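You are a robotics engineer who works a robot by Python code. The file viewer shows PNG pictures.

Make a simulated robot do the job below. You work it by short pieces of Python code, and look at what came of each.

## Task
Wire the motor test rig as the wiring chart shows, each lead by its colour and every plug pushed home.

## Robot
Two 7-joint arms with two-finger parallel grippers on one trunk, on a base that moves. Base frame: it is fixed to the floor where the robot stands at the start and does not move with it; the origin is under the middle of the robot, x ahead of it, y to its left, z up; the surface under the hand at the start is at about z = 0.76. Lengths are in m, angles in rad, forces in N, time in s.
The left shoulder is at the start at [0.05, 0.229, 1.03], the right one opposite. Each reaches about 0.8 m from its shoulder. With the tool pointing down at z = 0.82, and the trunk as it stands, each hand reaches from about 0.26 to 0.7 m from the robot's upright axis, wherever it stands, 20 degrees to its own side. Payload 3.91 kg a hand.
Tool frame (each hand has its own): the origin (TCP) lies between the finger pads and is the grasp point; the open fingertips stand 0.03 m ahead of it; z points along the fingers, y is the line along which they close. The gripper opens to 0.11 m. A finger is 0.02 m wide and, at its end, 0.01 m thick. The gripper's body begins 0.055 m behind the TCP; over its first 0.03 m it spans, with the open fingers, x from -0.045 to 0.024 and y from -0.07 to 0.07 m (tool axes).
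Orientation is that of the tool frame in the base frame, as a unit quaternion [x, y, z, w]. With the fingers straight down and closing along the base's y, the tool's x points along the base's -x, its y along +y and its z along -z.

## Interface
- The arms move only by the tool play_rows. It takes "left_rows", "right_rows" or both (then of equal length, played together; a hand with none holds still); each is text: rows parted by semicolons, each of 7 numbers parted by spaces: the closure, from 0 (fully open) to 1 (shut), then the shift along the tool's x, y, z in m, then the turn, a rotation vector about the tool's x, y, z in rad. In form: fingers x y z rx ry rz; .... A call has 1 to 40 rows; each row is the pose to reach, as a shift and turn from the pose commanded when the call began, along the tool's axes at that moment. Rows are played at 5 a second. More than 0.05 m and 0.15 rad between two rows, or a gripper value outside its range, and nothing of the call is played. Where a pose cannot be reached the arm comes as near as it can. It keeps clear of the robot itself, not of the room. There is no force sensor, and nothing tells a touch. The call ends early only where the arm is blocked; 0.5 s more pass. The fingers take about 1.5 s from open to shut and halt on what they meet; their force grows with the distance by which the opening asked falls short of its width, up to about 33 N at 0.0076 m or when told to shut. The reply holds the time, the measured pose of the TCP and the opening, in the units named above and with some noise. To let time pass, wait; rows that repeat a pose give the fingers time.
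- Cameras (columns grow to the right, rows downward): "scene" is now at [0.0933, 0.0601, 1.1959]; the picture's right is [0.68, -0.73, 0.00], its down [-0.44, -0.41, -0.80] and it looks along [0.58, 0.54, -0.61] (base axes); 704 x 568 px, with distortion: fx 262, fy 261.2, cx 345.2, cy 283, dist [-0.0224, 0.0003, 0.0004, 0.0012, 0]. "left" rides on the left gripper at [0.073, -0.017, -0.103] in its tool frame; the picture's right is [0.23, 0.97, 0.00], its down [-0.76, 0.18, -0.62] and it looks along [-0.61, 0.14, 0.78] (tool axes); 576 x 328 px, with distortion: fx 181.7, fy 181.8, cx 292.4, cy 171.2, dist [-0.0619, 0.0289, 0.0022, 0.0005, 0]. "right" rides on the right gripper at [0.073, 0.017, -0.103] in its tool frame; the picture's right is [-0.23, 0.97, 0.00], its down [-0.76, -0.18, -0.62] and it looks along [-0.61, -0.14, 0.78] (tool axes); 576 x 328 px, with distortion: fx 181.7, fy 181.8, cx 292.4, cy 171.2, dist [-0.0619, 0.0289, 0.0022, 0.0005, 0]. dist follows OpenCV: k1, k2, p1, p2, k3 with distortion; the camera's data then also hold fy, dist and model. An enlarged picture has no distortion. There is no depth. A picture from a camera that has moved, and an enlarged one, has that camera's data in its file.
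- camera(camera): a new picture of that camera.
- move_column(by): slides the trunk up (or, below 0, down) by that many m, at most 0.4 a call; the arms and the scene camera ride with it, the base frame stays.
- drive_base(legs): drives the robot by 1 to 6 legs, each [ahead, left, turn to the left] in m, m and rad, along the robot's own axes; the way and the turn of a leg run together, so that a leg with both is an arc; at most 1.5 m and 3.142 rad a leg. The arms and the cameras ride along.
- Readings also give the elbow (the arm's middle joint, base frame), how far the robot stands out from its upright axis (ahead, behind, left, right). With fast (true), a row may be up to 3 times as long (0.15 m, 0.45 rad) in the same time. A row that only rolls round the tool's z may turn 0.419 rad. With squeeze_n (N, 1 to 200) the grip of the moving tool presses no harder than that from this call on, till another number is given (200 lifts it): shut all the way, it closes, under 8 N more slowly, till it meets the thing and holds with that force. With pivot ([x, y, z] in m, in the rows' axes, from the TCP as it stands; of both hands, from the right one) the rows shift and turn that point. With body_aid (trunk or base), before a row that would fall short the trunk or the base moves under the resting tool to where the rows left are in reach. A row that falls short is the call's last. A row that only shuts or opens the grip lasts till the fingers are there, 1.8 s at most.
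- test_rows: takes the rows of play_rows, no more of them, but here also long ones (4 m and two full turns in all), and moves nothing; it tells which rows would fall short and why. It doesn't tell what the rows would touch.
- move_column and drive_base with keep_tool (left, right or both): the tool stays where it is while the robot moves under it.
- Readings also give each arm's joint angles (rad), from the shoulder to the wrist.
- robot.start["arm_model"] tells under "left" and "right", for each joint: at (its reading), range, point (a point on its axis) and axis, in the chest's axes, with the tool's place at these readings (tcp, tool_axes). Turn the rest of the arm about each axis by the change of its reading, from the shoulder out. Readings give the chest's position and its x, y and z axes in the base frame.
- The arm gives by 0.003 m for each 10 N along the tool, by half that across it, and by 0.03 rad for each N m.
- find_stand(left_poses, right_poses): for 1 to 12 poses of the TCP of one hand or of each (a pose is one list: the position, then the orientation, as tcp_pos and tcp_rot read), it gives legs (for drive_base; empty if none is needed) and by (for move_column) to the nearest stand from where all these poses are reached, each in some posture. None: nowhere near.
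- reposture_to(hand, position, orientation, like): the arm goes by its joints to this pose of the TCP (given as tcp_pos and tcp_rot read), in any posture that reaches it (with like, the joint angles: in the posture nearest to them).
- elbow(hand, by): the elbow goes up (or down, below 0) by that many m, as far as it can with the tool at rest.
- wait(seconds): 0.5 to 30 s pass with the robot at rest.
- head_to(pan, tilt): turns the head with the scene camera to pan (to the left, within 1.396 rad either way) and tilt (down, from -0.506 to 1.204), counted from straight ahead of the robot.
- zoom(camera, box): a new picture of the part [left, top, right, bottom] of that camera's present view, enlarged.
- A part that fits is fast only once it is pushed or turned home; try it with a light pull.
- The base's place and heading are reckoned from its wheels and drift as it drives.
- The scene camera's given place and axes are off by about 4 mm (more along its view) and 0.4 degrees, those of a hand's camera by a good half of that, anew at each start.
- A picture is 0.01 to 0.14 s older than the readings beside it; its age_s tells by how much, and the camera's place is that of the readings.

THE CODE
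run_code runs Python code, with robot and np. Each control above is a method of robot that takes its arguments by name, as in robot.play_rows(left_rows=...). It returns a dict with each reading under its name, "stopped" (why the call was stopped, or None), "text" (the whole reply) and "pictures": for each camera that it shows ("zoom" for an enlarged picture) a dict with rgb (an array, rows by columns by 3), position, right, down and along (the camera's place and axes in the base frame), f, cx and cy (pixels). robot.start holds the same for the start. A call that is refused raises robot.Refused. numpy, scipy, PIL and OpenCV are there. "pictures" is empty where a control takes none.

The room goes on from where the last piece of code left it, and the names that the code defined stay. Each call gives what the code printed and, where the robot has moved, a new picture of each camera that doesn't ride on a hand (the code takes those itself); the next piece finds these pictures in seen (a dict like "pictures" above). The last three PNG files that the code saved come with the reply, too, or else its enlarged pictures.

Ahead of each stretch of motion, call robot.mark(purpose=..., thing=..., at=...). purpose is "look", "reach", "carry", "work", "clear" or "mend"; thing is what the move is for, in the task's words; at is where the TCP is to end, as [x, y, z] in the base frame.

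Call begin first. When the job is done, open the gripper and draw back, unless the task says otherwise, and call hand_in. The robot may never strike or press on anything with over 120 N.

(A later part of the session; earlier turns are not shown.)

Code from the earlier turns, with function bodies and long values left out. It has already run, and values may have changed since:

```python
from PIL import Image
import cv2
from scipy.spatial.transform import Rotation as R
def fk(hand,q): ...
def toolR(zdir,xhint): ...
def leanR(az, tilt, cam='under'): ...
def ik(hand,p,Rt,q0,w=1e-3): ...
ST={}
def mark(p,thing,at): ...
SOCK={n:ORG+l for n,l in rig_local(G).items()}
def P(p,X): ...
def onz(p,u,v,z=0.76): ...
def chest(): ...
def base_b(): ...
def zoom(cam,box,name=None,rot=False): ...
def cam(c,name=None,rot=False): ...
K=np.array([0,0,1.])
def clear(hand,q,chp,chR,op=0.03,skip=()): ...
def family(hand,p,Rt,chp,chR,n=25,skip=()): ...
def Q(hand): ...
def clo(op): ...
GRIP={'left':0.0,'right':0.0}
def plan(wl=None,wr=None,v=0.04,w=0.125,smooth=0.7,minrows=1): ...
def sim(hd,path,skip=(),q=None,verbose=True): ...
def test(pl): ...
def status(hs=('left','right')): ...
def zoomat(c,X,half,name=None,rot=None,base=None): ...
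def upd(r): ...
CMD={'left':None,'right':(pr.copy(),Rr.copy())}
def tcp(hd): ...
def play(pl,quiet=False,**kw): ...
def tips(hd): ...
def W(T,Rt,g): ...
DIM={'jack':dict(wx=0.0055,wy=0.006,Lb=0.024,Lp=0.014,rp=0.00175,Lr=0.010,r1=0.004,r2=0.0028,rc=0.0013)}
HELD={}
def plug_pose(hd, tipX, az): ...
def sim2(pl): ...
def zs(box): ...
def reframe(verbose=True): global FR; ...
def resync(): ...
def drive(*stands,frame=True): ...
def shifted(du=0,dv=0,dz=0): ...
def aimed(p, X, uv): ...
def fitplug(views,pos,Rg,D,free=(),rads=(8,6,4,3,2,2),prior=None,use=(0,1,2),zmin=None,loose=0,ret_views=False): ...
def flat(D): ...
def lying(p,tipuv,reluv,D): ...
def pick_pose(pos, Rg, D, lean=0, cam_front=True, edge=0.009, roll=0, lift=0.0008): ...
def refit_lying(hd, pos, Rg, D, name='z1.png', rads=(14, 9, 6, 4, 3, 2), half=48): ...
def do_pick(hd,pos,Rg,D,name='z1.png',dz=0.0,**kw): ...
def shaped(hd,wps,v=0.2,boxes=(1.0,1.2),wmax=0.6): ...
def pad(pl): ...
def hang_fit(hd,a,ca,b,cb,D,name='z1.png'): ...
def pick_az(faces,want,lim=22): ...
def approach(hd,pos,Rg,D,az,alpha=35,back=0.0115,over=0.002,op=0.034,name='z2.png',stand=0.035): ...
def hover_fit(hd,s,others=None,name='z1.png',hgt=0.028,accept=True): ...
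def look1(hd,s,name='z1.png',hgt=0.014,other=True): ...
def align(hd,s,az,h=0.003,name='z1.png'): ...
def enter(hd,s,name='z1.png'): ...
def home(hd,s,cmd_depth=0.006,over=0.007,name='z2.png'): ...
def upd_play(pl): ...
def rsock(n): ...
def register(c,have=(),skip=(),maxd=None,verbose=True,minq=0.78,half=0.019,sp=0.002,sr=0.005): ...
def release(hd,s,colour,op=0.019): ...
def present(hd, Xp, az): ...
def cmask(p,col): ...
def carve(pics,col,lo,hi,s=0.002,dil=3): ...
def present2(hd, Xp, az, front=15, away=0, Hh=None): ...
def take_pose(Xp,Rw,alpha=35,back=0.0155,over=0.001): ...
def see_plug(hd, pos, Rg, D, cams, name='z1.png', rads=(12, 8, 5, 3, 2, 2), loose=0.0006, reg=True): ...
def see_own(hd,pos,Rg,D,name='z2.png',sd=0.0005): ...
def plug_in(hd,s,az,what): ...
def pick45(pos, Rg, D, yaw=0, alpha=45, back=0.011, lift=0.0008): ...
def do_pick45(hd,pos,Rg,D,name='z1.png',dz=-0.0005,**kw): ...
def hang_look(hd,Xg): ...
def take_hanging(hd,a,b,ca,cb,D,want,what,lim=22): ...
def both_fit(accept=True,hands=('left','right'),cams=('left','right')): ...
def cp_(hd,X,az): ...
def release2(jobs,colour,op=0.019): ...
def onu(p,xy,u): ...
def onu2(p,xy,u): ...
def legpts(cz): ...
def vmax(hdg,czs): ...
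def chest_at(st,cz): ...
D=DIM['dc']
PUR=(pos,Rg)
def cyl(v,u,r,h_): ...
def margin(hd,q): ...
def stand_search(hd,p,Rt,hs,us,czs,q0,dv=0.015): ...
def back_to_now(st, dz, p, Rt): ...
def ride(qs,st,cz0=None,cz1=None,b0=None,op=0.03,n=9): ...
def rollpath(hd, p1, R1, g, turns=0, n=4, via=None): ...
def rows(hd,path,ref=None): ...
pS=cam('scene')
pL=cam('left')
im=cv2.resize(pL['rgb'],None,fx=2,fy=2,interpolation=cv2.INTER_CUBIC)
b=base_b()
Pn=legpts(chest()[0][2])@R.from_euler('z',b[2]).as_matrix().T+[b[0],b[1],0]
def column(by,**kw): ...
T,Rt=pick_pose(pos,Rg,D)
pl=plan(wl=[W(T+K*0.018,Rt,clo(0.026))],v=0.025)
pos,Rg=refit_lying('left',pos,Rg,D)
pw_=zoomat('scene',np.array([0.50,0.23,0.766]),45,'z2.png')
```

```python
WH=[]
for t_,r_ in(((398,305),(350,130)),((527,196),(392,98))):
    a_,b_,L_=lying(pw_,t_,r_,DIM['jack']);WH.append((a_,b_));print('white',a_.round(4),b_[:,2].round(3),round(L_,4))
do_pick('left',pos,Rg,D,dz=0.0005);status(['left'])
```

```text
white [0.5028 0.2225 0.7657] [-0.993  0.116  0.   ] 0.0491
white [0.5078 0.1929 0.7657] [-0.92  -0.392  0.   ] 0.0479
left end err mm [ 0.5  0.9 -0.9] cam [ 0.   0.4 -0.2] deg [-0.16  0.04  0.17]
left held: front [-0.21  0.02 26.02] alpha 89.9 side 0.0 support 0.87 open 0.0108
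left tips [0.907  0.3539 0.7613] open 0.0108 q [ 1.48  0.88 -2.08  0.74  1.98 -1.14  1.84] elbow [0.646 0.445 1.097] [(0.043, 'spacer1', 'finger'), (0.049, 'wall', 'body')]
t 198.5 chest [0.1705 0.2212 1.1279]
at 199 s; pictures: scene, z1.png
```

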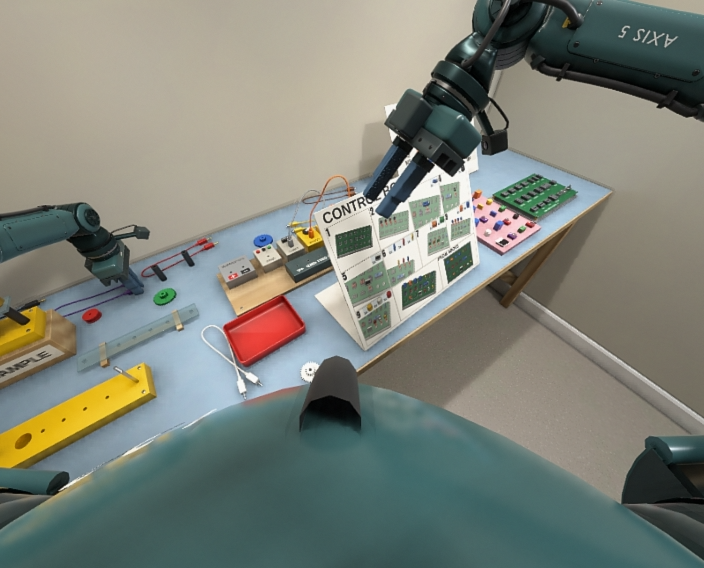

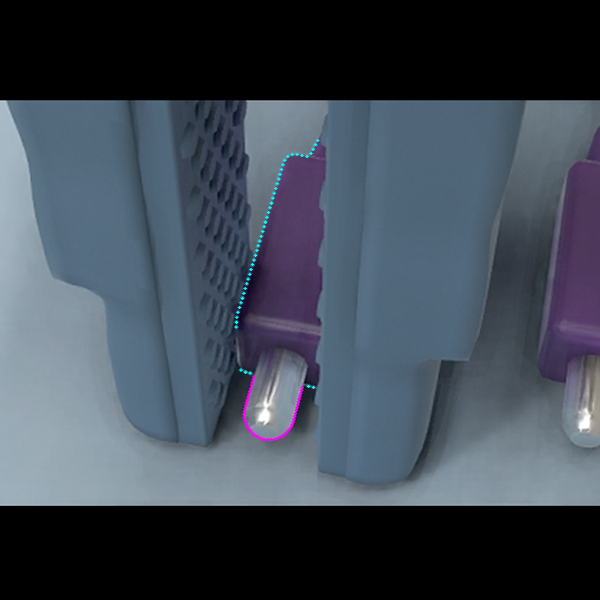

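```python
mark('carry','purple lead',[0.92,0.26,1.12])
column(0.14)
Rt=tcp('left')[1];T0=tips('left');d_=Rt[:,0].copy()
Rr=R.from_rotvec(d_*np.radians(22)).as_matrix()@Rt
if Rr[0,2]<0: Rr=R.from_rotvec(-d_*np.radians(22)).as_matrix()@Rt
print(Rr[:,2])
pl=plan(wl=[W([0.915,0.31,1.0],R.from_matrix([Rt,Rr]).mean().as_matrix(),1),W([0.925,0.265,1.085],Rr,1)],v=0.025);sim('left',pl['left']);test(pl)
play(pl)
g2=zoomat('scene',[0.93,0.33,0.92],100,'z2.png');g3=zoomat('left',[0.94,0.35,0.8],70,'z3.png')
```

```text
column None  chest [0.1713 0.221  1.2663]
[ 0.3704 -0.0488 -0.9276]
left 11 rows; ikerr 0.0000 q end [ 1.98  0.99 -2.14  1.3   1.57 -1.14  2.36] elbow [0.63  0.484 1.329] [((0.048, 0), ('wall', 'body')), ((0.072, 0), ('wall', 'wrist')), ((0.079, 0), ('wall', 'fore')), ((0.082, 0), ('wall', 'cam'))]
test: every row is in reach
left end err mm [ 0.1 -0.2  0.7] cam [-1.1 -0.8  0.3] deg [-0.03  0.03  0.13]
at 205 s; pictures: scene, z2.png, z3.png
```

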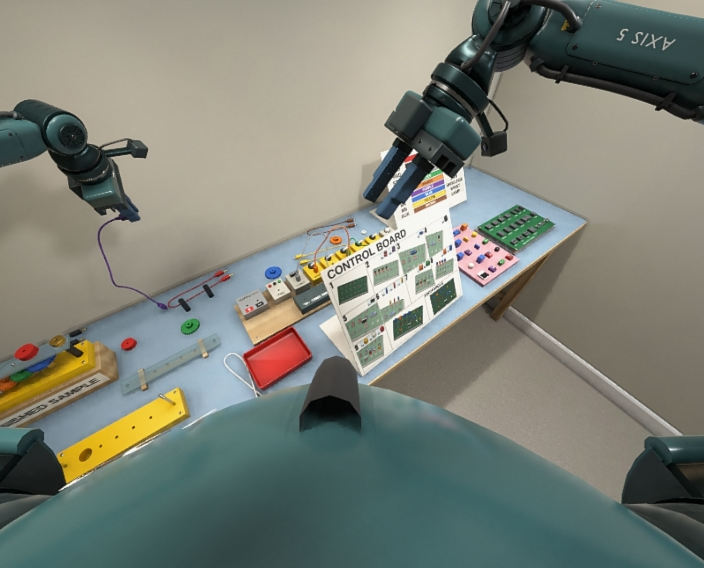

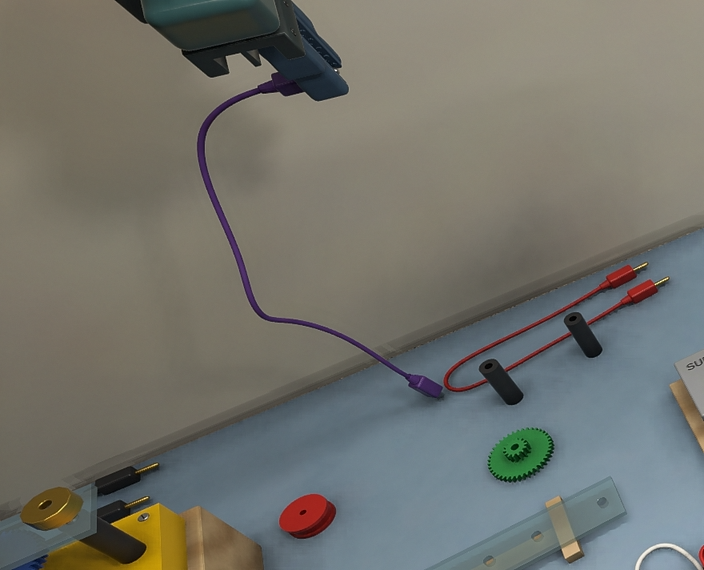

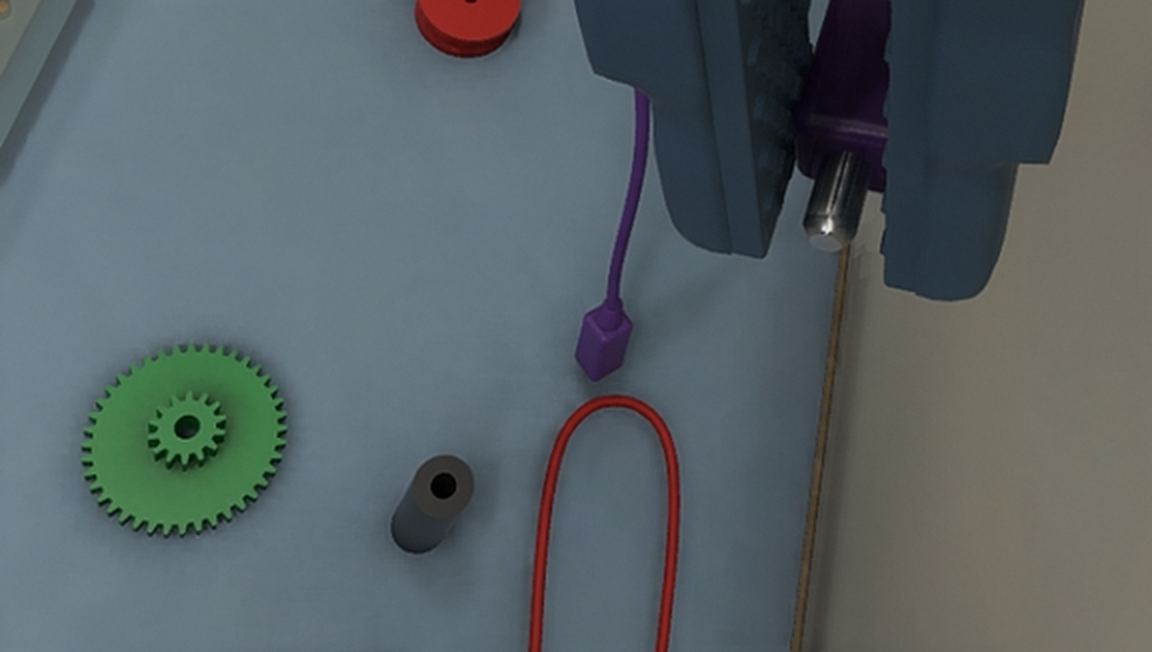

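```python
HN=dict(pos=np.array([0.0085,0,0.039]),R=toolR([np.sin(np.radians(35)),0,np.cos(np.radians(35))],[1,0,0]),D=D)
def nominal(hd,s,az,h_=-0.01):
    sv=HELD.get(hd);HELD[hd]=HN;o=plug_pose(hd,SOCK[s]+K*h_,az)
    if sv is None: HELD.pop(hd)
    else: HELD[hd]=sv
    return o
HELD.pop('right',None)
qR0=np.array([1.161,0.592,-1.801,1.042,-0.939,1.077,1.292])
for st in((0.245,-0.06,0),(0.245,-0.10,0),(0.245,-0.14,0),(0.27,-0.10,0)):
    chp,chR=chest_at(st,1.268);print(st)
    for s,az in(('M3',-64),('M3',-75),('JAW',-80),('JAW',-100)):
        p_,R_=nominal('right',s,az);q,e=ik('right',chR.T@(p_-chp),chR.T@R_,qR0);print('  ',s,az,q.round(2),round(e,4),(chR@fk('right',q)[2][3]+chp).round(2),[c_ for c_ in clear('right',q,chp,chR,0.012) if c_[2]!='finger'][:2])
```

```text
(0.245, -0.06, 0)
   M3 -64 [ 1.16  0.57 -1.82  1.08 -0.97  1.04  1.32] 0.0 [ 0.55 -0.44  1.16] [(0.018, 'chart', 'elb'), (0.024, 'chart', 'fore')]
   M3 -75 [ 1.16  0.64 -1.83  1.21 -0.97  0.88  1.51] 0.0 [ 0.53 -0.46  1.16] [(0.015, 'chart', 'fore'), (0.02, 'chart', 'elb')]
   JAW -80 [ 1.09  0.46 -1.68  0.3  -0.8   1.35  1.  ] 0.0001 [ 0.55 -0.41  1.13] [(0.01, 'chart', 'elb'), (0.024, 'chart', 'fore')]
   JAW -100 [ 1.1   0.74 -1.71  0.84 -0.79  0.95  1.43] 0.0 [ 0.51 -0.48  1.15] [(0.037, 'chart', 'fore'), (0.044, 'chart', 'elb')]
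(0.245, -0.1, 0)
   M3 -64 [ 1.17  0.49 -1.83  1.09 -0.98  1.    1.4 ] 0.0 [ 0.56 -0.46  1.15] [(0.017, 'chart', 'elb'), (0.025, 'chart', 'fore')]
   M3 -75 [ 1.17  0.56 -1.85  1.22 -1.    0.84  1.59] 0.0 [ 0.55 -0.48  1.16] [(0.017, 'chart', 'fore'), (0.019, 'chart', 'elb')]
   JAW -80 [ 1.11  0.51 -1.7   0.55 -0.82  1.22  1.15] 0.0 [ 0.55 -0.46  1.14] [(0.03, 'chart', 'elb'), (0.043, 'chart', 'fore')]
   JAW -100 [ 1.12  0.72 -1.75  0.94 -0.82  0.86  1.53] 0.0 [ 0.52 -0.52  1.16] [(0.051, 'chart', 'fore'), (0.053, 'knobs', 'body')]
(0.245, -0.14, 0)
   M3 -64 [ 1.17  0.41 -1.84  1.07 -0.99  0.97  1.46] 0.0 [ 0.57 -0.47  1.15] [(0.017, 'chart', 'elb'), (0.027, 'chart', 'fore')]
   M3 -75 [ 1.18  0.48 -1.87  1.2  -1.02  0.8   1.67] 0.0 [ 0.56 -0.49  1.16] [(0.02, 'chart', 'elb'), (0.02, 'chart', 'fore')]
   JAW -80 [ 1.13  0.5  -1.72  0.66 -0.84  1.14  1.25] 0.0 [ 0.55 -0.5   1.14] [(0.048, 'chart', 'elb'), (0.053, 'knobs', 'body')]
   JAW -100 [ 1.14  0.68 -1.78  1.01 -0.86  0.79  1.63] 0.0 [ 0.53 -0.55  1.16] [(0.053, 'knobs', 'body'), (0.063, 'chart', 'fore')]
(0.27, -0.1, 0)
   M3 -64 [ 1.17  0.55 -1.85  1.23 -1.02  0.93  1.46] 0.0 [ 0.57 -0.48  1.16] [(0.023, 'chart', 'elb'), (0.033, 'chart', 'fore')]
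   M3 -75 [ 1.18  0.62 -1.89  1.34 -1.04  0.77  1.65] 0.0 [ 0.56 -0.49  1.16] [(0.025, 'chart', 'elb'), (0.025, 'chart', 'fore')]
   JAW -80 [ 1.12  0.65 -1.73  0.8  -0.84  1.12  1.23] 0.0 [ 0.55 -0.5   1.15] [(0.052, 'chart', 'elb'), (0.053, 'knobs', 'body')]
   JAW -100 [ 1.12  0.8  -1.78  1.1  -0.85  0.79  1.58] 0.0 [ 0.53 -0.54  1.17] [(0.053, 'knobs', 'body'), (0.061, 'chart', 'fore')]
at 205 s; pictures: none, as the robot has not moved
```

```python
def arcpts(st,n=9):
    b0=base_b();st=np.array(st,float);t=st[2]-b0[2];R2=R.from_euler('z',b0[2]).as_matrix()[:2,:2];d=R2.T@(st[:2]-b0[:2])
    M=lambda t_,s_:np.eye(2)*s_ if abs(t_)<1e-4 else np.array([[np.sin(t_*s_),-(1-np.cos(t_*s_))],[1-np.cos(t_*s_),np.sin(t_*s_)]])/t_
    a=np.linalg.solve(M(t,1),d);return [np.r_[b0[:2]+R2@M(t,s_)@a,b0[2]+t*s_] for s_ in np.linspace(0,1,n)],[float(a[0]),float(a[1]),float(t)]
def keepsim(hd,st):
    q=Q(hd);p_,R_=tcp(hd)
    for s_ in arcpts(st,6)[0]:
        chp,chR=chest_at(s_,chest()[0][2]);q,e=ik(hd,chR.T@(p_-chp),chR.T@R_,q);print(s_.round(3),q.round(2),round(e,4),clear(hd,q,chp,chR)[0])
def drive_keep(st,hd):
    r=upd(robot.drive_base(legs=[arcpts(st)[1]],keep_tool=hd));resync();reframe();print('stopped',r.get('stopped'));return r
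stR=(0.262,-0.10,0)
keepsim('left',stR);ride({'right':Q('right')},stR)
```

```text
[ 0.167  0.226 -0.615] [ 1.93  0.99 -2.08  1.28  1.55 -1.15  2.36] 0.0 (0.067, 'wall', 'body')
[ 0.17   0.157 -0.492] [ 1.9   0.94 -2.05  1.22  1.59 -1.13  2.22] 0.0 (0.067, 'wall', 'body')
[ 0.181  0.089 -0.369] [ 1.87  0.89 -2.02  1.17  1.64 -1.11  2.09] 0.0 (0.067, 'wall', 'body')
[ 0.2    0.023 -0.246] [ 1.84  0.84 -1.99  1.12  1.69 -1.1   1.95] 0.0 (0.067, 'wall', 'body')
[ 0.227 -0.04  -0.123] [ 1.81  0.8  -1.96  1.08  1.73 -1.09  1.82] 0.0 (0.067, 'wall', 'body')
[ 0.262 -0.1    0.   ] [ 1.79  0.76 -1.93  1.04  1.76 -1.09  1.7 ] 0.0 (0.067, 'wall', 'body')
right ride [((0.182, 3), ('chart', 'finger')), ((0.228, 5), ('chart', 'cam')), ((0.243, 3), ('chart', 'body'))]
legs spare 0.044
at 205 s; pictures: none, as the robot has not moved
```

```python
mark('carry','purple lead to M3',tcp('left')[0])
drive_keep(stR,'left');status()
g2=zoomat('scene',[0.93,0.33,0.92],90,'z2.png');g3=zoomat('right',[0.93,0.34,0.85],70,'z3.png')
```

```text
STOPPED stopped in leg 1: the robot was blocked (the scanner: something stands in the base's way); the commanded pose is now the measured one
reframe [-4.4  2.8] mm -0.02 deg from 7 sockets; base [ 0.2372 -0.0629 -0.0912]
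stopped stopped in leg 1: the robot was blocked (the scanner: something stands in the base's way); the commanded pose is now the measured one
left tips [0.9226 0.2659 1.0865] open 0.0108 q [ 1.8   0.8  -1.94  1.07  1.73 -1.09  1.78] elbow [0.548 0.353 1.317] [(0.07, 'wall', 'body'), (0.092, 'wall', 'finger')]
right tips [ 0.6552 -0.14    1.2139] open 0.0338 q [ 1.92  0.66 -1.66  1.68 -0.8   1.29  2.2 ] elbow [ 0.494 -0.487  1.358] [(0.186, 'chart', 'finger'), (0.238, 'chart', 'cam')]
t 214.4 chest [ 0.2382 -0.0609  1.2712]
at 214 s; pictures: scene, z2.png, z3.png
```

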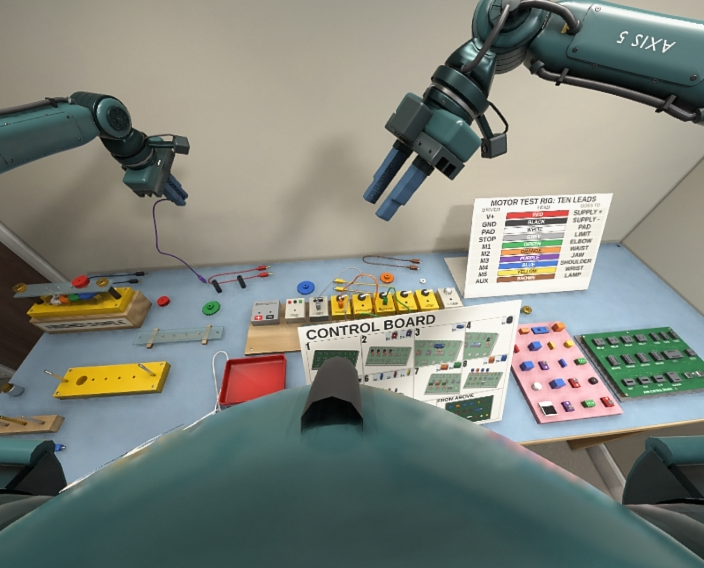

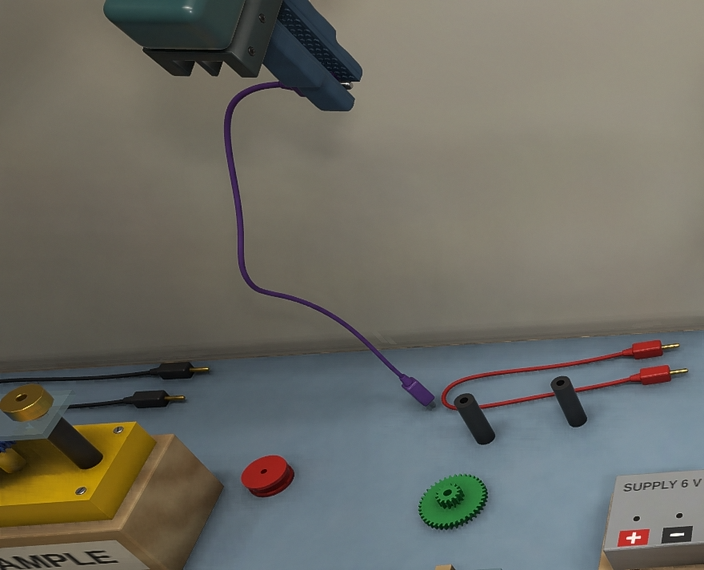

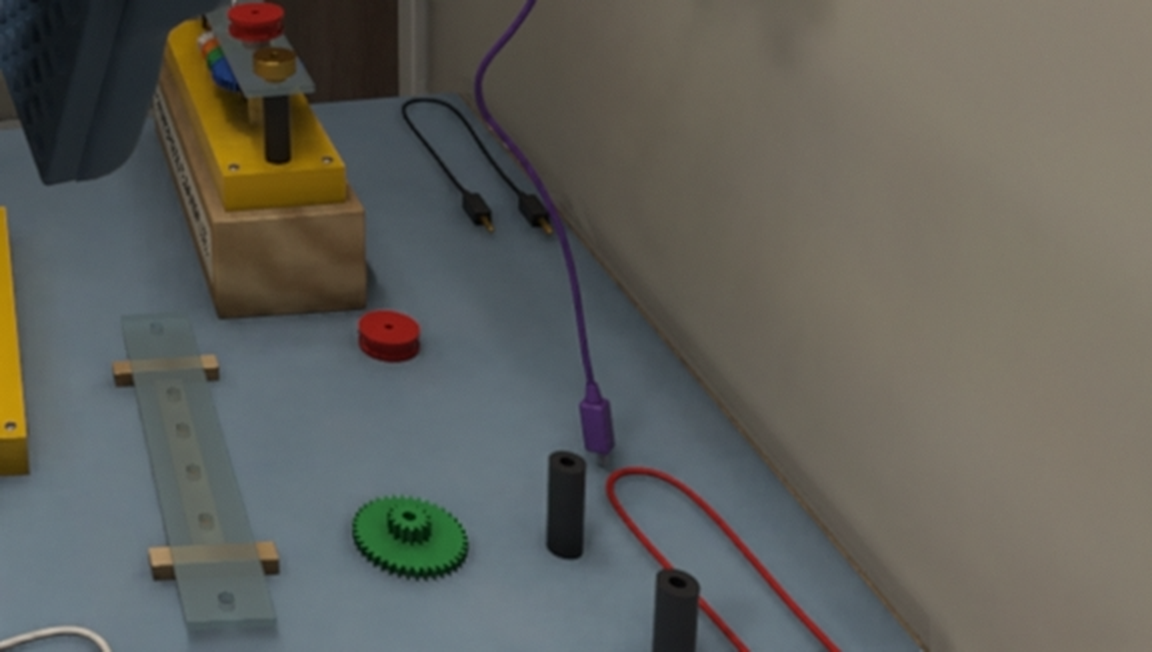

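```python
print(ST['stands out'])
def floorgrid(p,name,box,sc=3):
    im=cv2.resize(p['rgb'],None,fx=sc,fy=sc,interpolation=cv2.INTER_CUBIC);im=(255*(im/255.)**0.7).astype(np.uint8)
    for v_ in np.arange(0.3,0.81,0.1):
        for u_ in np.arange(-1.2,0.21,0.2):
            uv=(P(p,np.array([v_,u_,0.0]))+0.5)*sc
            if np.abs(uv).max()<4000: cv2.circle(im,(int(uv[0]),int(uv[1])),2,(255,0,0),-1);cv2.putText(im,'%.1f,%.1f'%(v_,u_),(int(uv[0])+3,int(uv[1])),cv2.FONT_HERSHEY_SIMPLEX,0.35,(255,255,0),1)
    Image.fromarray(im[box[1]*sc:box[3]*sc,box[0]*sc:box[2]*sc]).save(name)
floorgrid(pS,'z1.png',(300,240,704,520))
for c_ in('scene','left','right'):
    Image.fromarray(robot.start['pictures'][c_]['rgb']).save('s_%s.png'%c_) if c_=='scene' else None
```

```text
[0.673, 0.295, 0.506, 0.467]
at 214 s; pictures: z1.png, s_scene.png
```

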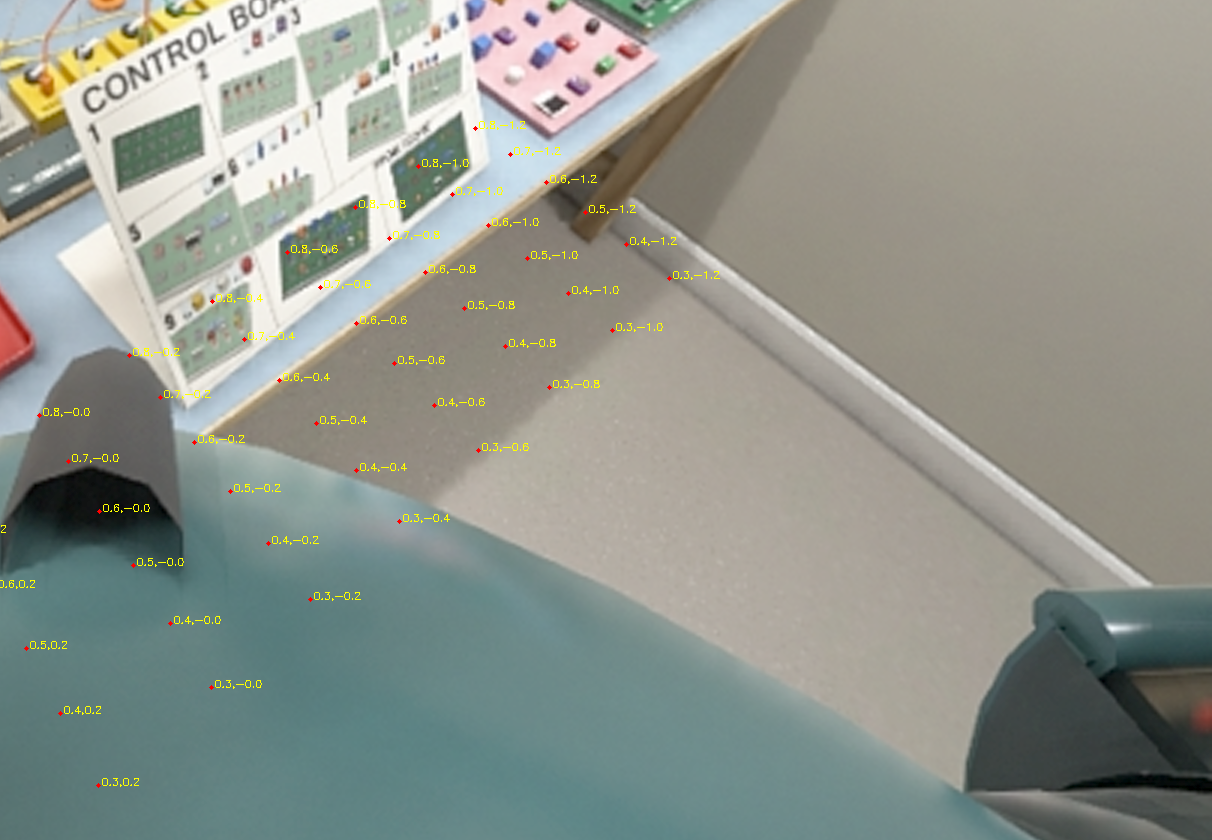

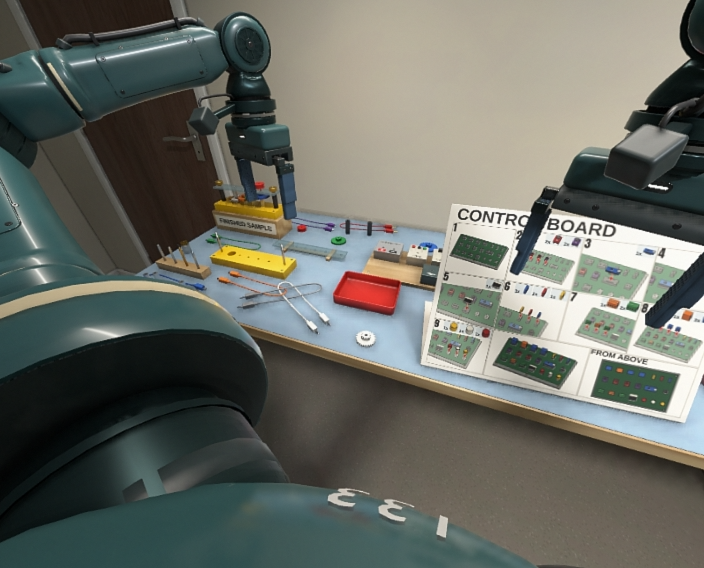

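```python
T0=tips('left');Rt=tcp('left')[1]
pa=shaped('left',[W(T0+K*0.14,Rt,1),W([0.70,0.02,1.30],Rt,1)],v=0.2)
pr=plan(wr=[W([0.70,0.02,1.02],leanR(-75,35),clo(0.034))],v=0.02)['right']
pr=[tcp('right')+(GRIP['right'],)]*0+pr+[pr[-1]]*(len(pa)-len(pr))
pl={'left':pa,'right':pr};sim2(pl);test(pl)
```

```text
left 24 rows; ikerr 0.0000 q end [ 2.36  0.61 -1.78  1.81  1.91 -1.51  2.69] elbow [0.511 0.308 1.457] [((0.069, 0), ('wall', 'body')), ((0.092, 0), ('wall', 'finger')), ((0.115, 0), ('wall', 'wrist')), ((0.123, 0), ('wall', 'cam'))]
right 24 rows; ikerr 0.0000 q end [ 1.57  0.15 -1.81  1.31 -0.99  0.94  2.15] elbow [ 0.574 -0.348  1.267] [((0.077, 14), ('chart', 'body')), ((0.082, 11), ('chart', 'finger')), ((0.109, 14), ('chart', 'cam')), ((0.13, 14), ('chart', 'wrist'))]
hands apart (0.1, 21, 'right', 'wrist') grip distance [0.5  0.46 0.41 0.35 0.29 0.28 0.28 0.28] max 0.500
test: every row is in reach
at 214 s; pictures: scene
```

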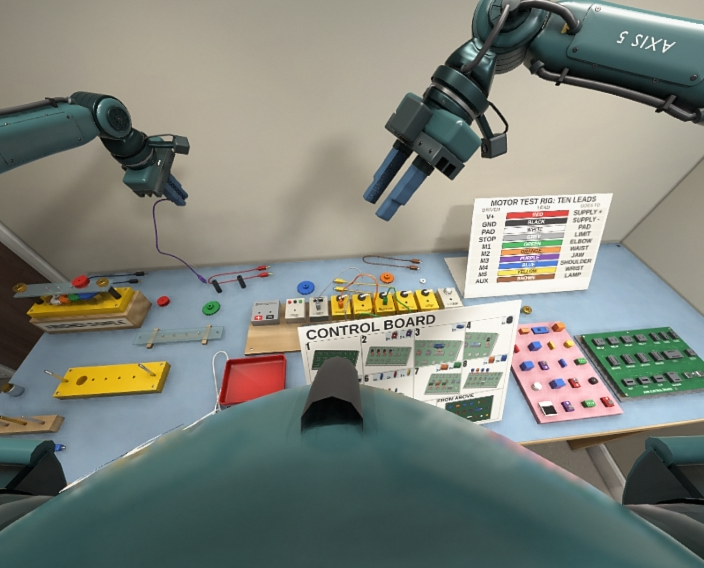

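```python
mark('carry','purple lead',pa[-1][0]);play(pl)
Xg=np.array([0.71,0.095,0.97])
a,b=hang_look('right',Xg)
```

```text
left end err mm [-0.3  0.1  0.3] cam [-1.   0.2  0.5] deg [ 0.17 -0.05 -0.09]
right end err mm [ 0.   0.9 -0.1] cam [-1.2  2.1  0. ] deg [ 0.08 -0.18 -0.  ]
moves px 0
at 220 s; pictures: scene, z1.png
```

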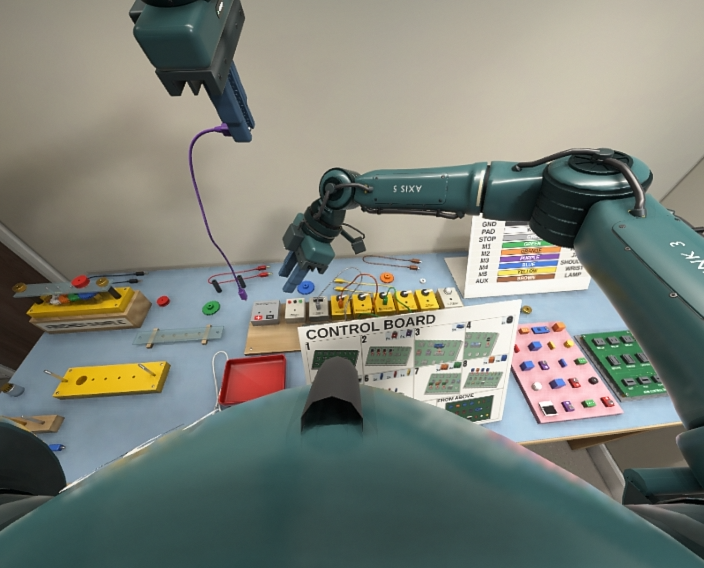

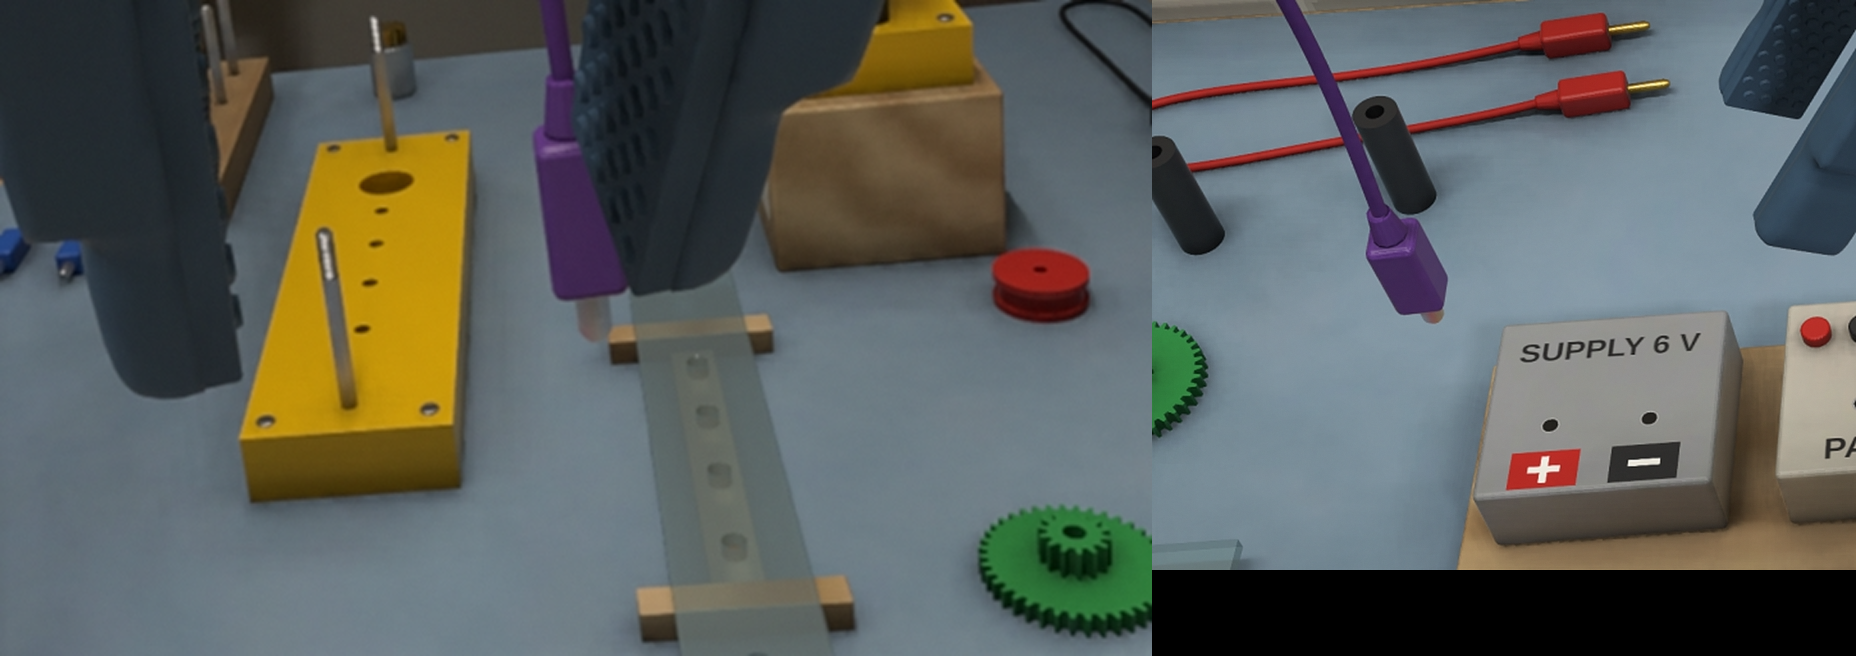

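```python
ok=take_hanging('right',a,b,[(595,341),(559,78)],[(1435,322),(1379,212)],D,-78,'purple lead');print(ok);status()
```

```text
hanging [0.7138 0.1212 0.9619] axis [ 0.021 -0.02  -1.   ] faces at 4 support 0.76 ray gap mm 0.2
right 7 rows; ikerr 0.0000 q end [ 1.5  -0.17 -1.89  1.03 -1.07  0.78  2.39] elbow [ 0.575 -0.249  1.243] [((0.069, 3), ('chart', 'body')), ((0.085, 0), ('chart', 'finger')), ((0.085, 5), ('chart', 'cam')), ((0.107, 6), ('chart', 'wrist'))]
hands apart (0.082, 3, 'right', 'wrist') grip distance [0.28 0.29 0.3  0.31 0.32 0.34 0.34] max 0.342
test: every row is in reach
right end err mm [ 0.1  0.9 -0.9] cam [-0.1  0.5 -1. ] deg [ 0.02  0.15 -0.13]
expected [ 8.2 -0.  38.3] seen [ 9.1 -0.7 38.6] alpha 35.9 support 0.81
right held: front [ 9.07  0.07 38.67] alpha 35.1 side -0.0 support 0.61 open 0.0109
True
left tips [0.7  0.02 1.3 ] open 0.0108 q [ 2.35  0.62 -1.76  1.81  1.9  -1.52  2.69] elbow [0.511 0.307 1.455] [(0.287, 'chart', 'finger'), (0.313, 'wall', 'body')]
right tips [0.7139 0.1215 0.9735] open 0.0109 q [ 1.5  -0.17 -1.89  1.03 -1.07  0.78  2.38] elbow [ 0.573 -0.25   1.242] [(0.078, 'chart', 'body'), (0.084, 'chart', 'cam')]
t 222.4 chest [ 0.2397 -0.0613  1.2712]
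at 222 s; pictures: scene, z1.png, z2.png, z3.png
```

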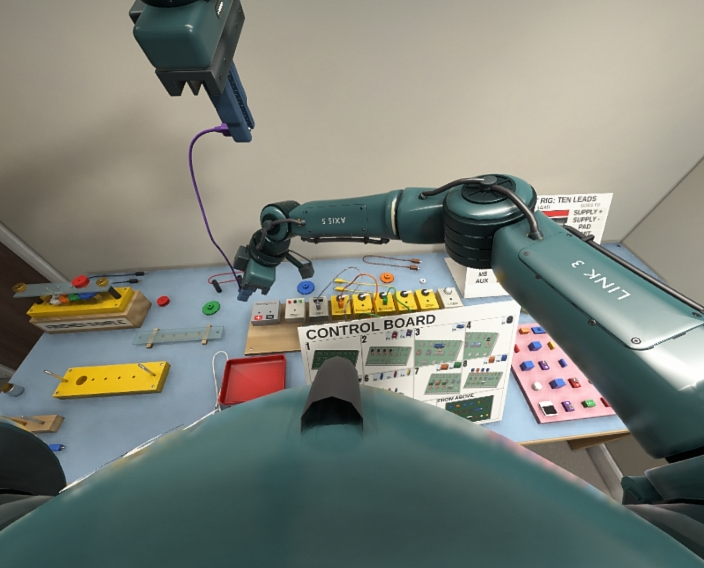

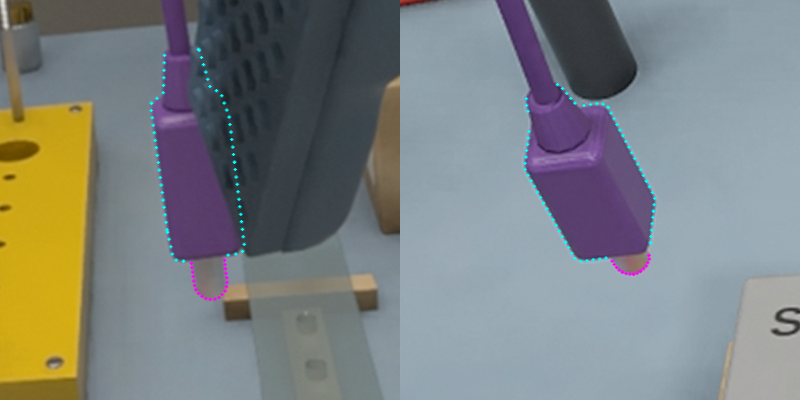

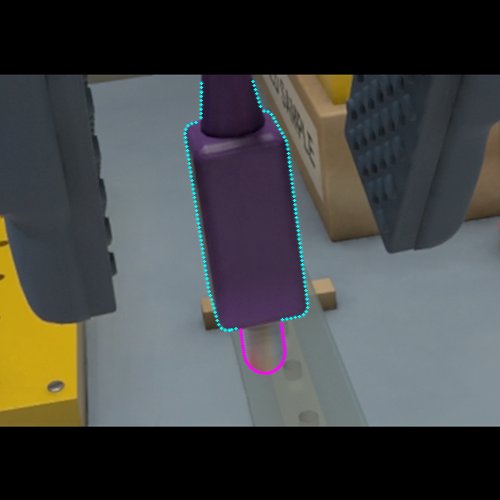

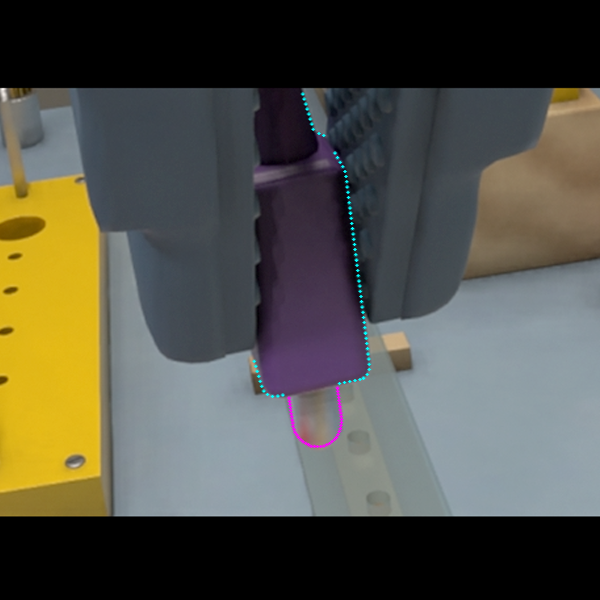

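```python
for st in((0.237,-0.063,-5),(0.232,-0.10,0),(0.222,-0.12,7),(0.205,-0.14,15),(0.205,-0.2,15)):
    st=(st[0],st[1],np.radians(st[2]));chp,chR=chest_at(st,1.27);print(np.round(st,3),'spare',round(vmax(st[2],[1.27])-st[0],3))
    for s,az in(('M3',-64),('JAW',-100)):
        p_,R_=nominal('right',s,az);q,e=ik('right',chR.T@(p_-chp),chR.T@R_,qR0);print('  ',s,az,q.round(2),round(e,4),(chR@fk('right',q)[2][3]+chp).round(2),[c_ for c_ in clear('right',q,chp,chR,0.012) if c_[2]!='finger'][:2])
        f_=family('right',p_,R_,chp,chR,n=8)[0];print('      highest',f_[0],f_[1].round(2),f_[2].round(2))
c1=zoomat('scene',[0.75,-0.17,0.9],80,'z1.png')
```

```text
[ 0.237 -0.063 -0.087] spare 0.058
   M3 -64 [ 1.16  0.38 -1.8   0.89 -0.95  1.12  1.26] 0.0 [ 0.53 -0.42  1.15] [(0.012, 'chart', 'elb'), (0.015, 'chart', 'fore')]
      highest (0.043, 'chart', 'fore') [ 1.34  0.29 -2.28  0.89 -0.46  0.99  1.09] [ 0.55 -0.4   1.19]
   JAW -100 [ 1.11  0.52 -1.69  0.59 -0.8   1.05  1.37] 0.0 [ 0.51 -0.45  1.14] [(0.022, 'chart', 'fore'), (0.027, 'chart', 'elb')]
      highest (0.039, 'chart', 'fore') [ 1.31  0.41 -2.48  0.59  0.03  0.97  1.14] [ 0.53 -0.43  1.18]
[ 0.232 -0.1    0.   ] spare 0.075
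   M3 -64 [ 1.16  0.45 -1.81  1.   -0.96  1.04  1.36] 0.0 [ 0.55 -0.45  1.15] [(0.015, 'chart', 'elb'), (0.022, 'chart', 'fore')]
      highest (0.016, 'chart', 'elb') [ 1.17  0.45 -1.82  1.   -0.95  1.03  1.35] [ 0.55 -0.45  1.15]
   JAW -100 [ 1.11  0.66 -1.73  0.84 -0.81  0.91  1.5 ] 0.0 [ 0.51 -0.5   1.15] [(0.045, 'chart', 'fore'), (0.053, 'chart', 'elb')]
      highest (0.056, 'chart', 'fore') [ 1.32  0.59 -2.28  0.84 -0.24  0.81  1.28] [ 0.54 -0.49  1.19]
[ 0.222 -0.12   0.122] spare 0.069
   M3 -64 [ 1.16  0.58 -1.81  1.1  -0.96  0.96  1.41] 0.0 [ 0.56 -0.46  1.16] [(0.022, 'chart', 'elb'), (0.03, 'chart', 'fore')]
      highest (0.071, 'chart', 'fore') [ 1.47  0.39 -2.54  1.1  -0.14  0.78  1.03] [ 0.6  -0.41  1.22]
   JAW -100 [ 1.09  0.83 -1.74  0.99 -0.79  0.81  1.55] 0.0 [ 0.52 -0.53  1.16] [(0.053, 'knobs', 'body'), (0.058, 'chart', 'fore')]
      highest (0.056, 'chart', 'fore') [ 1.06  0.83 -1.66  0.99  2.29 -0.83 -1.57] [ 0.52 -0.53  1.16]
[ 0.205 -0.14   0.262] spare 0.068
   M3 -64 [ 1.14  0.72 -1.81  1.18 -0.93  0.9   1.44] 0.0 [ 0.58 -0.47  1.16] [(0.03, 'chart', 'elb'), (0.039, 'chart', 'fore')]
      highest (0.036, 'chart', 'elb') [ 1.19  0.72 -1.89  1.18  2.28 -0.88 -1.73] [ 0.58 -0.47  1.17]
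   JAW -100 [ 1.06  0.98 -1.74  1.08 -0.74  0.74  1.56] 0.0 [ 0.54 -0.54  1.18] [(0.053, 'knobs', 'body'), (0.066, 'chart', 'fore')]
      highest (0.055, 'chart', 'fore') [ 0.74  0.96 -1.16  1.08 -1.15  0.89  1.71] [ 0.51 -0.55  1.13]
[ 0.205 -0.2    0.262] spare 0.068
   M3 -64 [ 1.16  0.59 -1.82  1.13 -0.95  0.87  1.54] 0.0 [ 0.59 -0.49  1.16] [(0.032, 'chart', 'elb'), (0.041, 'chart', 'fore')]
      highest (0.046, 'chart', 'elb') [ 1.25  0.56 -2.01  1.13 -0.77  0.8   1.46] [ 0.6  -0.49  1.18]
   JAW -100 [ 1.12  0.9  -1.8   1.16 -0.81  0.64  1.72] 0.0 [ 0.55 -0.58  1.18] [(0.053, 'knobs', 'body'), (0.067, 'devices', 'cam')]
      highest (0.08, 'knobs', 'wrist') [ 1.45  0.76 -2.48  1.16  0.    0.53  1.25] [ 0.59 -0.55  1.23]
at 222 s; pictures: z1.png
```

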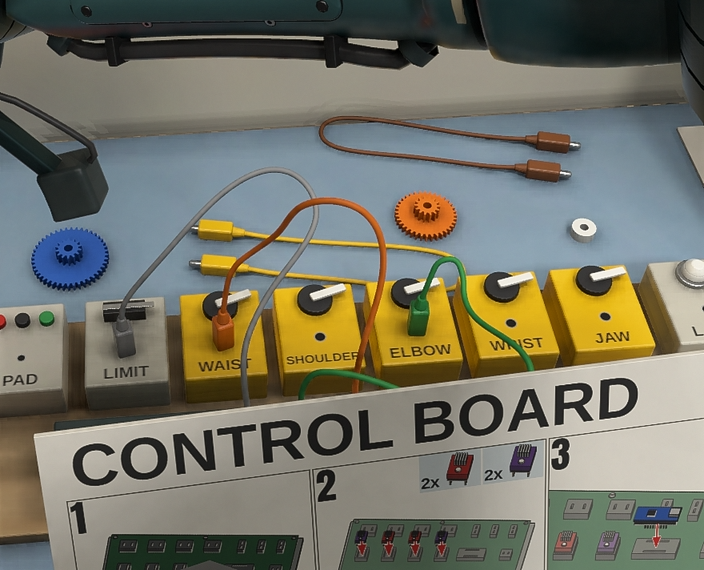

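```python
stR=(0.216,-0.13,np.radians(10));ride({hd:Q(hd) for hd in CMD},stR,op=0.012)
mark('carry','purple lead to M3',[0.65,0.17,1.0])
r=drive(stR);print(r.get('stopped'));status()
c2=zoomat('scene',[0.75,-0.17,0.9],80,'z1.png')
X=carve([c1,c2],'orange',[0.68,-0.25,0.85],[0.82,-0.08,1.03])
print([(round(z,2),X[np.abs(X[:,2]-z)<0.003][:,:2].min(0).round(3).tolist(),X[np.abs(X[:,2]-z)<0.003][:,:2].max(0).round(3).tolist()) for z in np.arange(0.86,1.03,0.02) if (np.abs(X[:,2]-z)<0.003).any()])
```

```text
left ride [((0.28, 7), ('chart', 'finger')), ((0.312, 0), ('wall', 'body')), ((0.313, 0), ('wall', 'finger'))]
right ride [((0.049, 8), ('chart', 'cam')), ((0.07, 4), ('chart', 'body')), ((0.092, 7), ('chart', 'wrist'))]
legs spare 0.059
reframe [0.  2.9] mm 0.21 deg from 7 sockets; base [ 0.2191 -0.1297  0.1756]
None
left tips [0.641  0.0718 1.2996] open 0.0108 q [ 2.35  0.62 -1.76  1.81  1.9  -1.52  2.69] elbow [0.388 0.298 1.456] [(0.281, 'chart', 'finger'), (0.333, 'chart', 'body')]
right tips [0.6273 0.1737 0.9735] open 0.0108 q [ 1.5  -0.17 -1.89  1.03 -1.07  0.78  2.38] elbow [ 0.59  -0.225  1.242] [(0.048, 'chart', 'cam'), (0.076, 'chart', 'body')]
t 224.0 chest [ 0.2177 -0.1288  1.2705]
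[(np.float64(0.86), [0.71, -0.246], [0.818, -0.09]), (np.float64(0.88), [0.696, -0.246], [0.818, -0.09]), (np.float64(0.9), [0.69, -0.24], [0.818, -0.09]), (np.float64(0.92), [0.68, -0.248], [0.818, -0.09]), (np.float64(0.94), [0.68, -0.25], [0.818, -0.092]), (np.float64(0.96), [0.68, -0.248], [0.818, -0.094]), (np.float64(0.98), [0.68, -0.222], [0.802, -0.126]), (np.float64(1.0), [0.69, -0.25], [0.78, -0.13]), (np.float64(1.02), [0.68, -0.25], [0.754, -0.132])]
at 224 s; pictures: scene, z1.png
```

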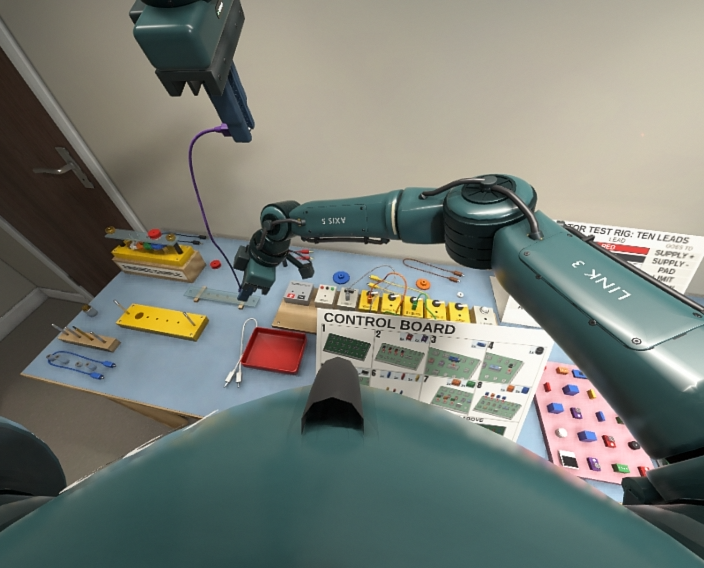

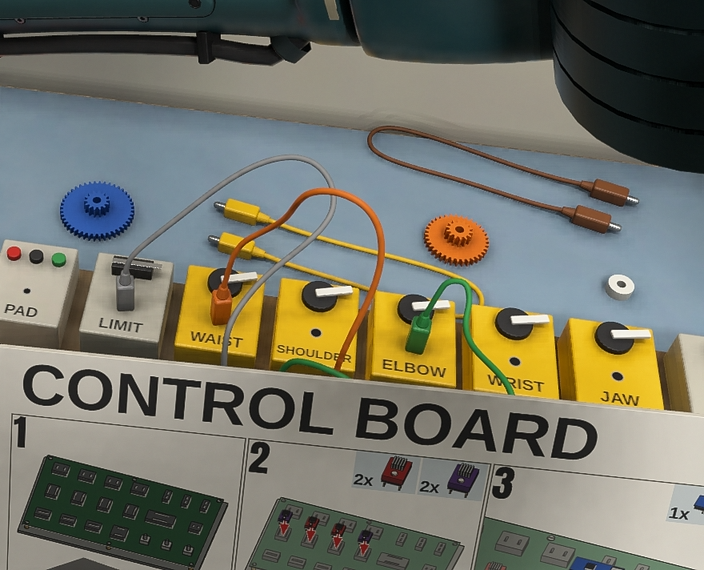

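```python
print(onz(c2,325,190,z=0.98),onz(c2,383,260,z=0.95))
azR=-66
pR,RR=plug_pose('right',SOCK['M3']+[0.008,-0.014,0.115],azR)
RL=leanR(100,50);pL_=W([0.735,-0.06,1.06],RL,1)[0]
wl=rollpath('left',pL_,RL,1,turns=0,via=[np.array([0.67,0.11,1.30]),np.array([0.70,0.07,1.245]),np.array([0.72,0.0,1.17])])
R0=tcp('right')[1];Rm=R.from_matrix([R0,RR]).mean().as_matrix()
wr=[W([0.70,0.05,0.99],Rm,1),W([0.725,-0.09,1.04],RR,1),W([0.725,-0.205,1.035],RR,1),(pR,RR,1)]
pl=plan(wl=wl,wr=wr,v=0.04,w=0.135);sim2(pl);test(pl)
```

```text
[ 0.7449 -0.1447  0.98  ] [ 0.7285 -0.1801  0.95  ]
roll 168
left 25 rows; ikerr 0.0000 q end [ 1.31  0.52 -1.39  1.44  1.97 -0.94 -0.88] elbow [0.467 0.289 1.201] [((0.097, 24), ('chart', 'body')), ((0.122, 24), ('chart', 'finger')), ((0.13, 24), ('chart', 'cam')), ((0.148, 24), ('chart', 'wrist'))]
right 25 rows; ikerr 0.0000 q end [ 1.41  0.82 -1.83  1.43 -0.96  1.04  1.66] elbow [ 0.563 -0.517  1.23 ] [((0.049, 3), ('chart', 'body')), ((0.05, 0), ('chart', 'cam')), ((0.088, 1), ('chart', 'wrist')), ((0.093, 4), ('chart', 'finger'))]
hands apart (0.089, 0, 'right', 'wrist') grip distance [0.34 0.3  0.29 0.25 0.24 0.23 0.22 0.21 0.21] max 0.337
test: every row is in reach
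at 224 s; pictures: scene
```

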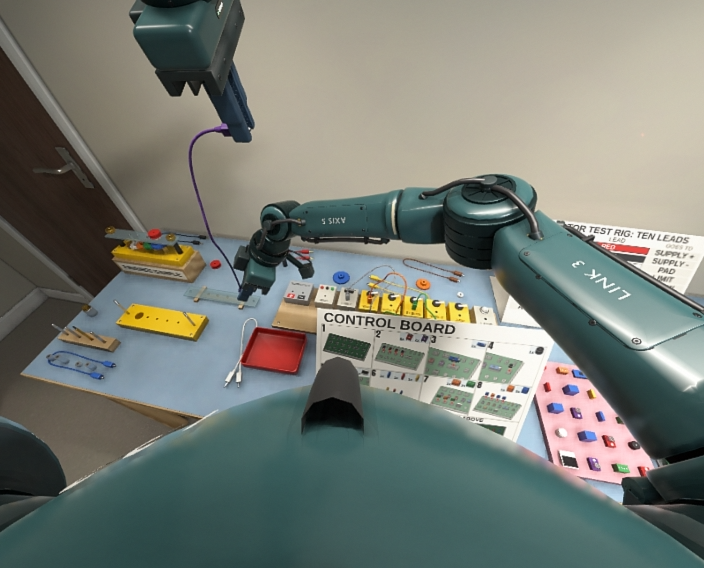

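```python
mark('carry','purple lead to M3',pR);play(pl);status()
c=zoomat('scene',[0.74,-0.15,0.98],100,'z1.png');b=cam('right','z2.png',True);a=cam('left','z3.png',True)
```

```text
left end err mm [ 1.7 -0.4  0.7] cam [ 0.9 -0.2  0. ] deg [0.08 0.24 0.02]
right end err mm [ 1.1  0.4 -0.7] cam [ 0.5  0.9 -0.5] deg [-0.33  0.07 -0.02]
left tips [ 0.735 -0.06   1.06 ] open 0.0108 q [ 1.31  0.52 -1.4   1.44  1.98 -0.94 -0.88] elbow [0.469 0.288 1.205] [(0.098, 'chart', 'body'), (0.124, 'chart', 'finger')]
right tips [ 0.7181 -0.2137  0.9375] open 0.0108 q [ 1.42  0.82 -1.84  1.42 -0.96  1.03  1.65] elbow [ 0.566 -0.515  1.232] [(0.057, 'chart', 'body'), (0.105, 'chart', 'wrist')]
t 229.5 chest [ 0.2177 -0.129   1.2704]
at 229 s; pictures: scene, z1.png, z2.png, z3.png
```

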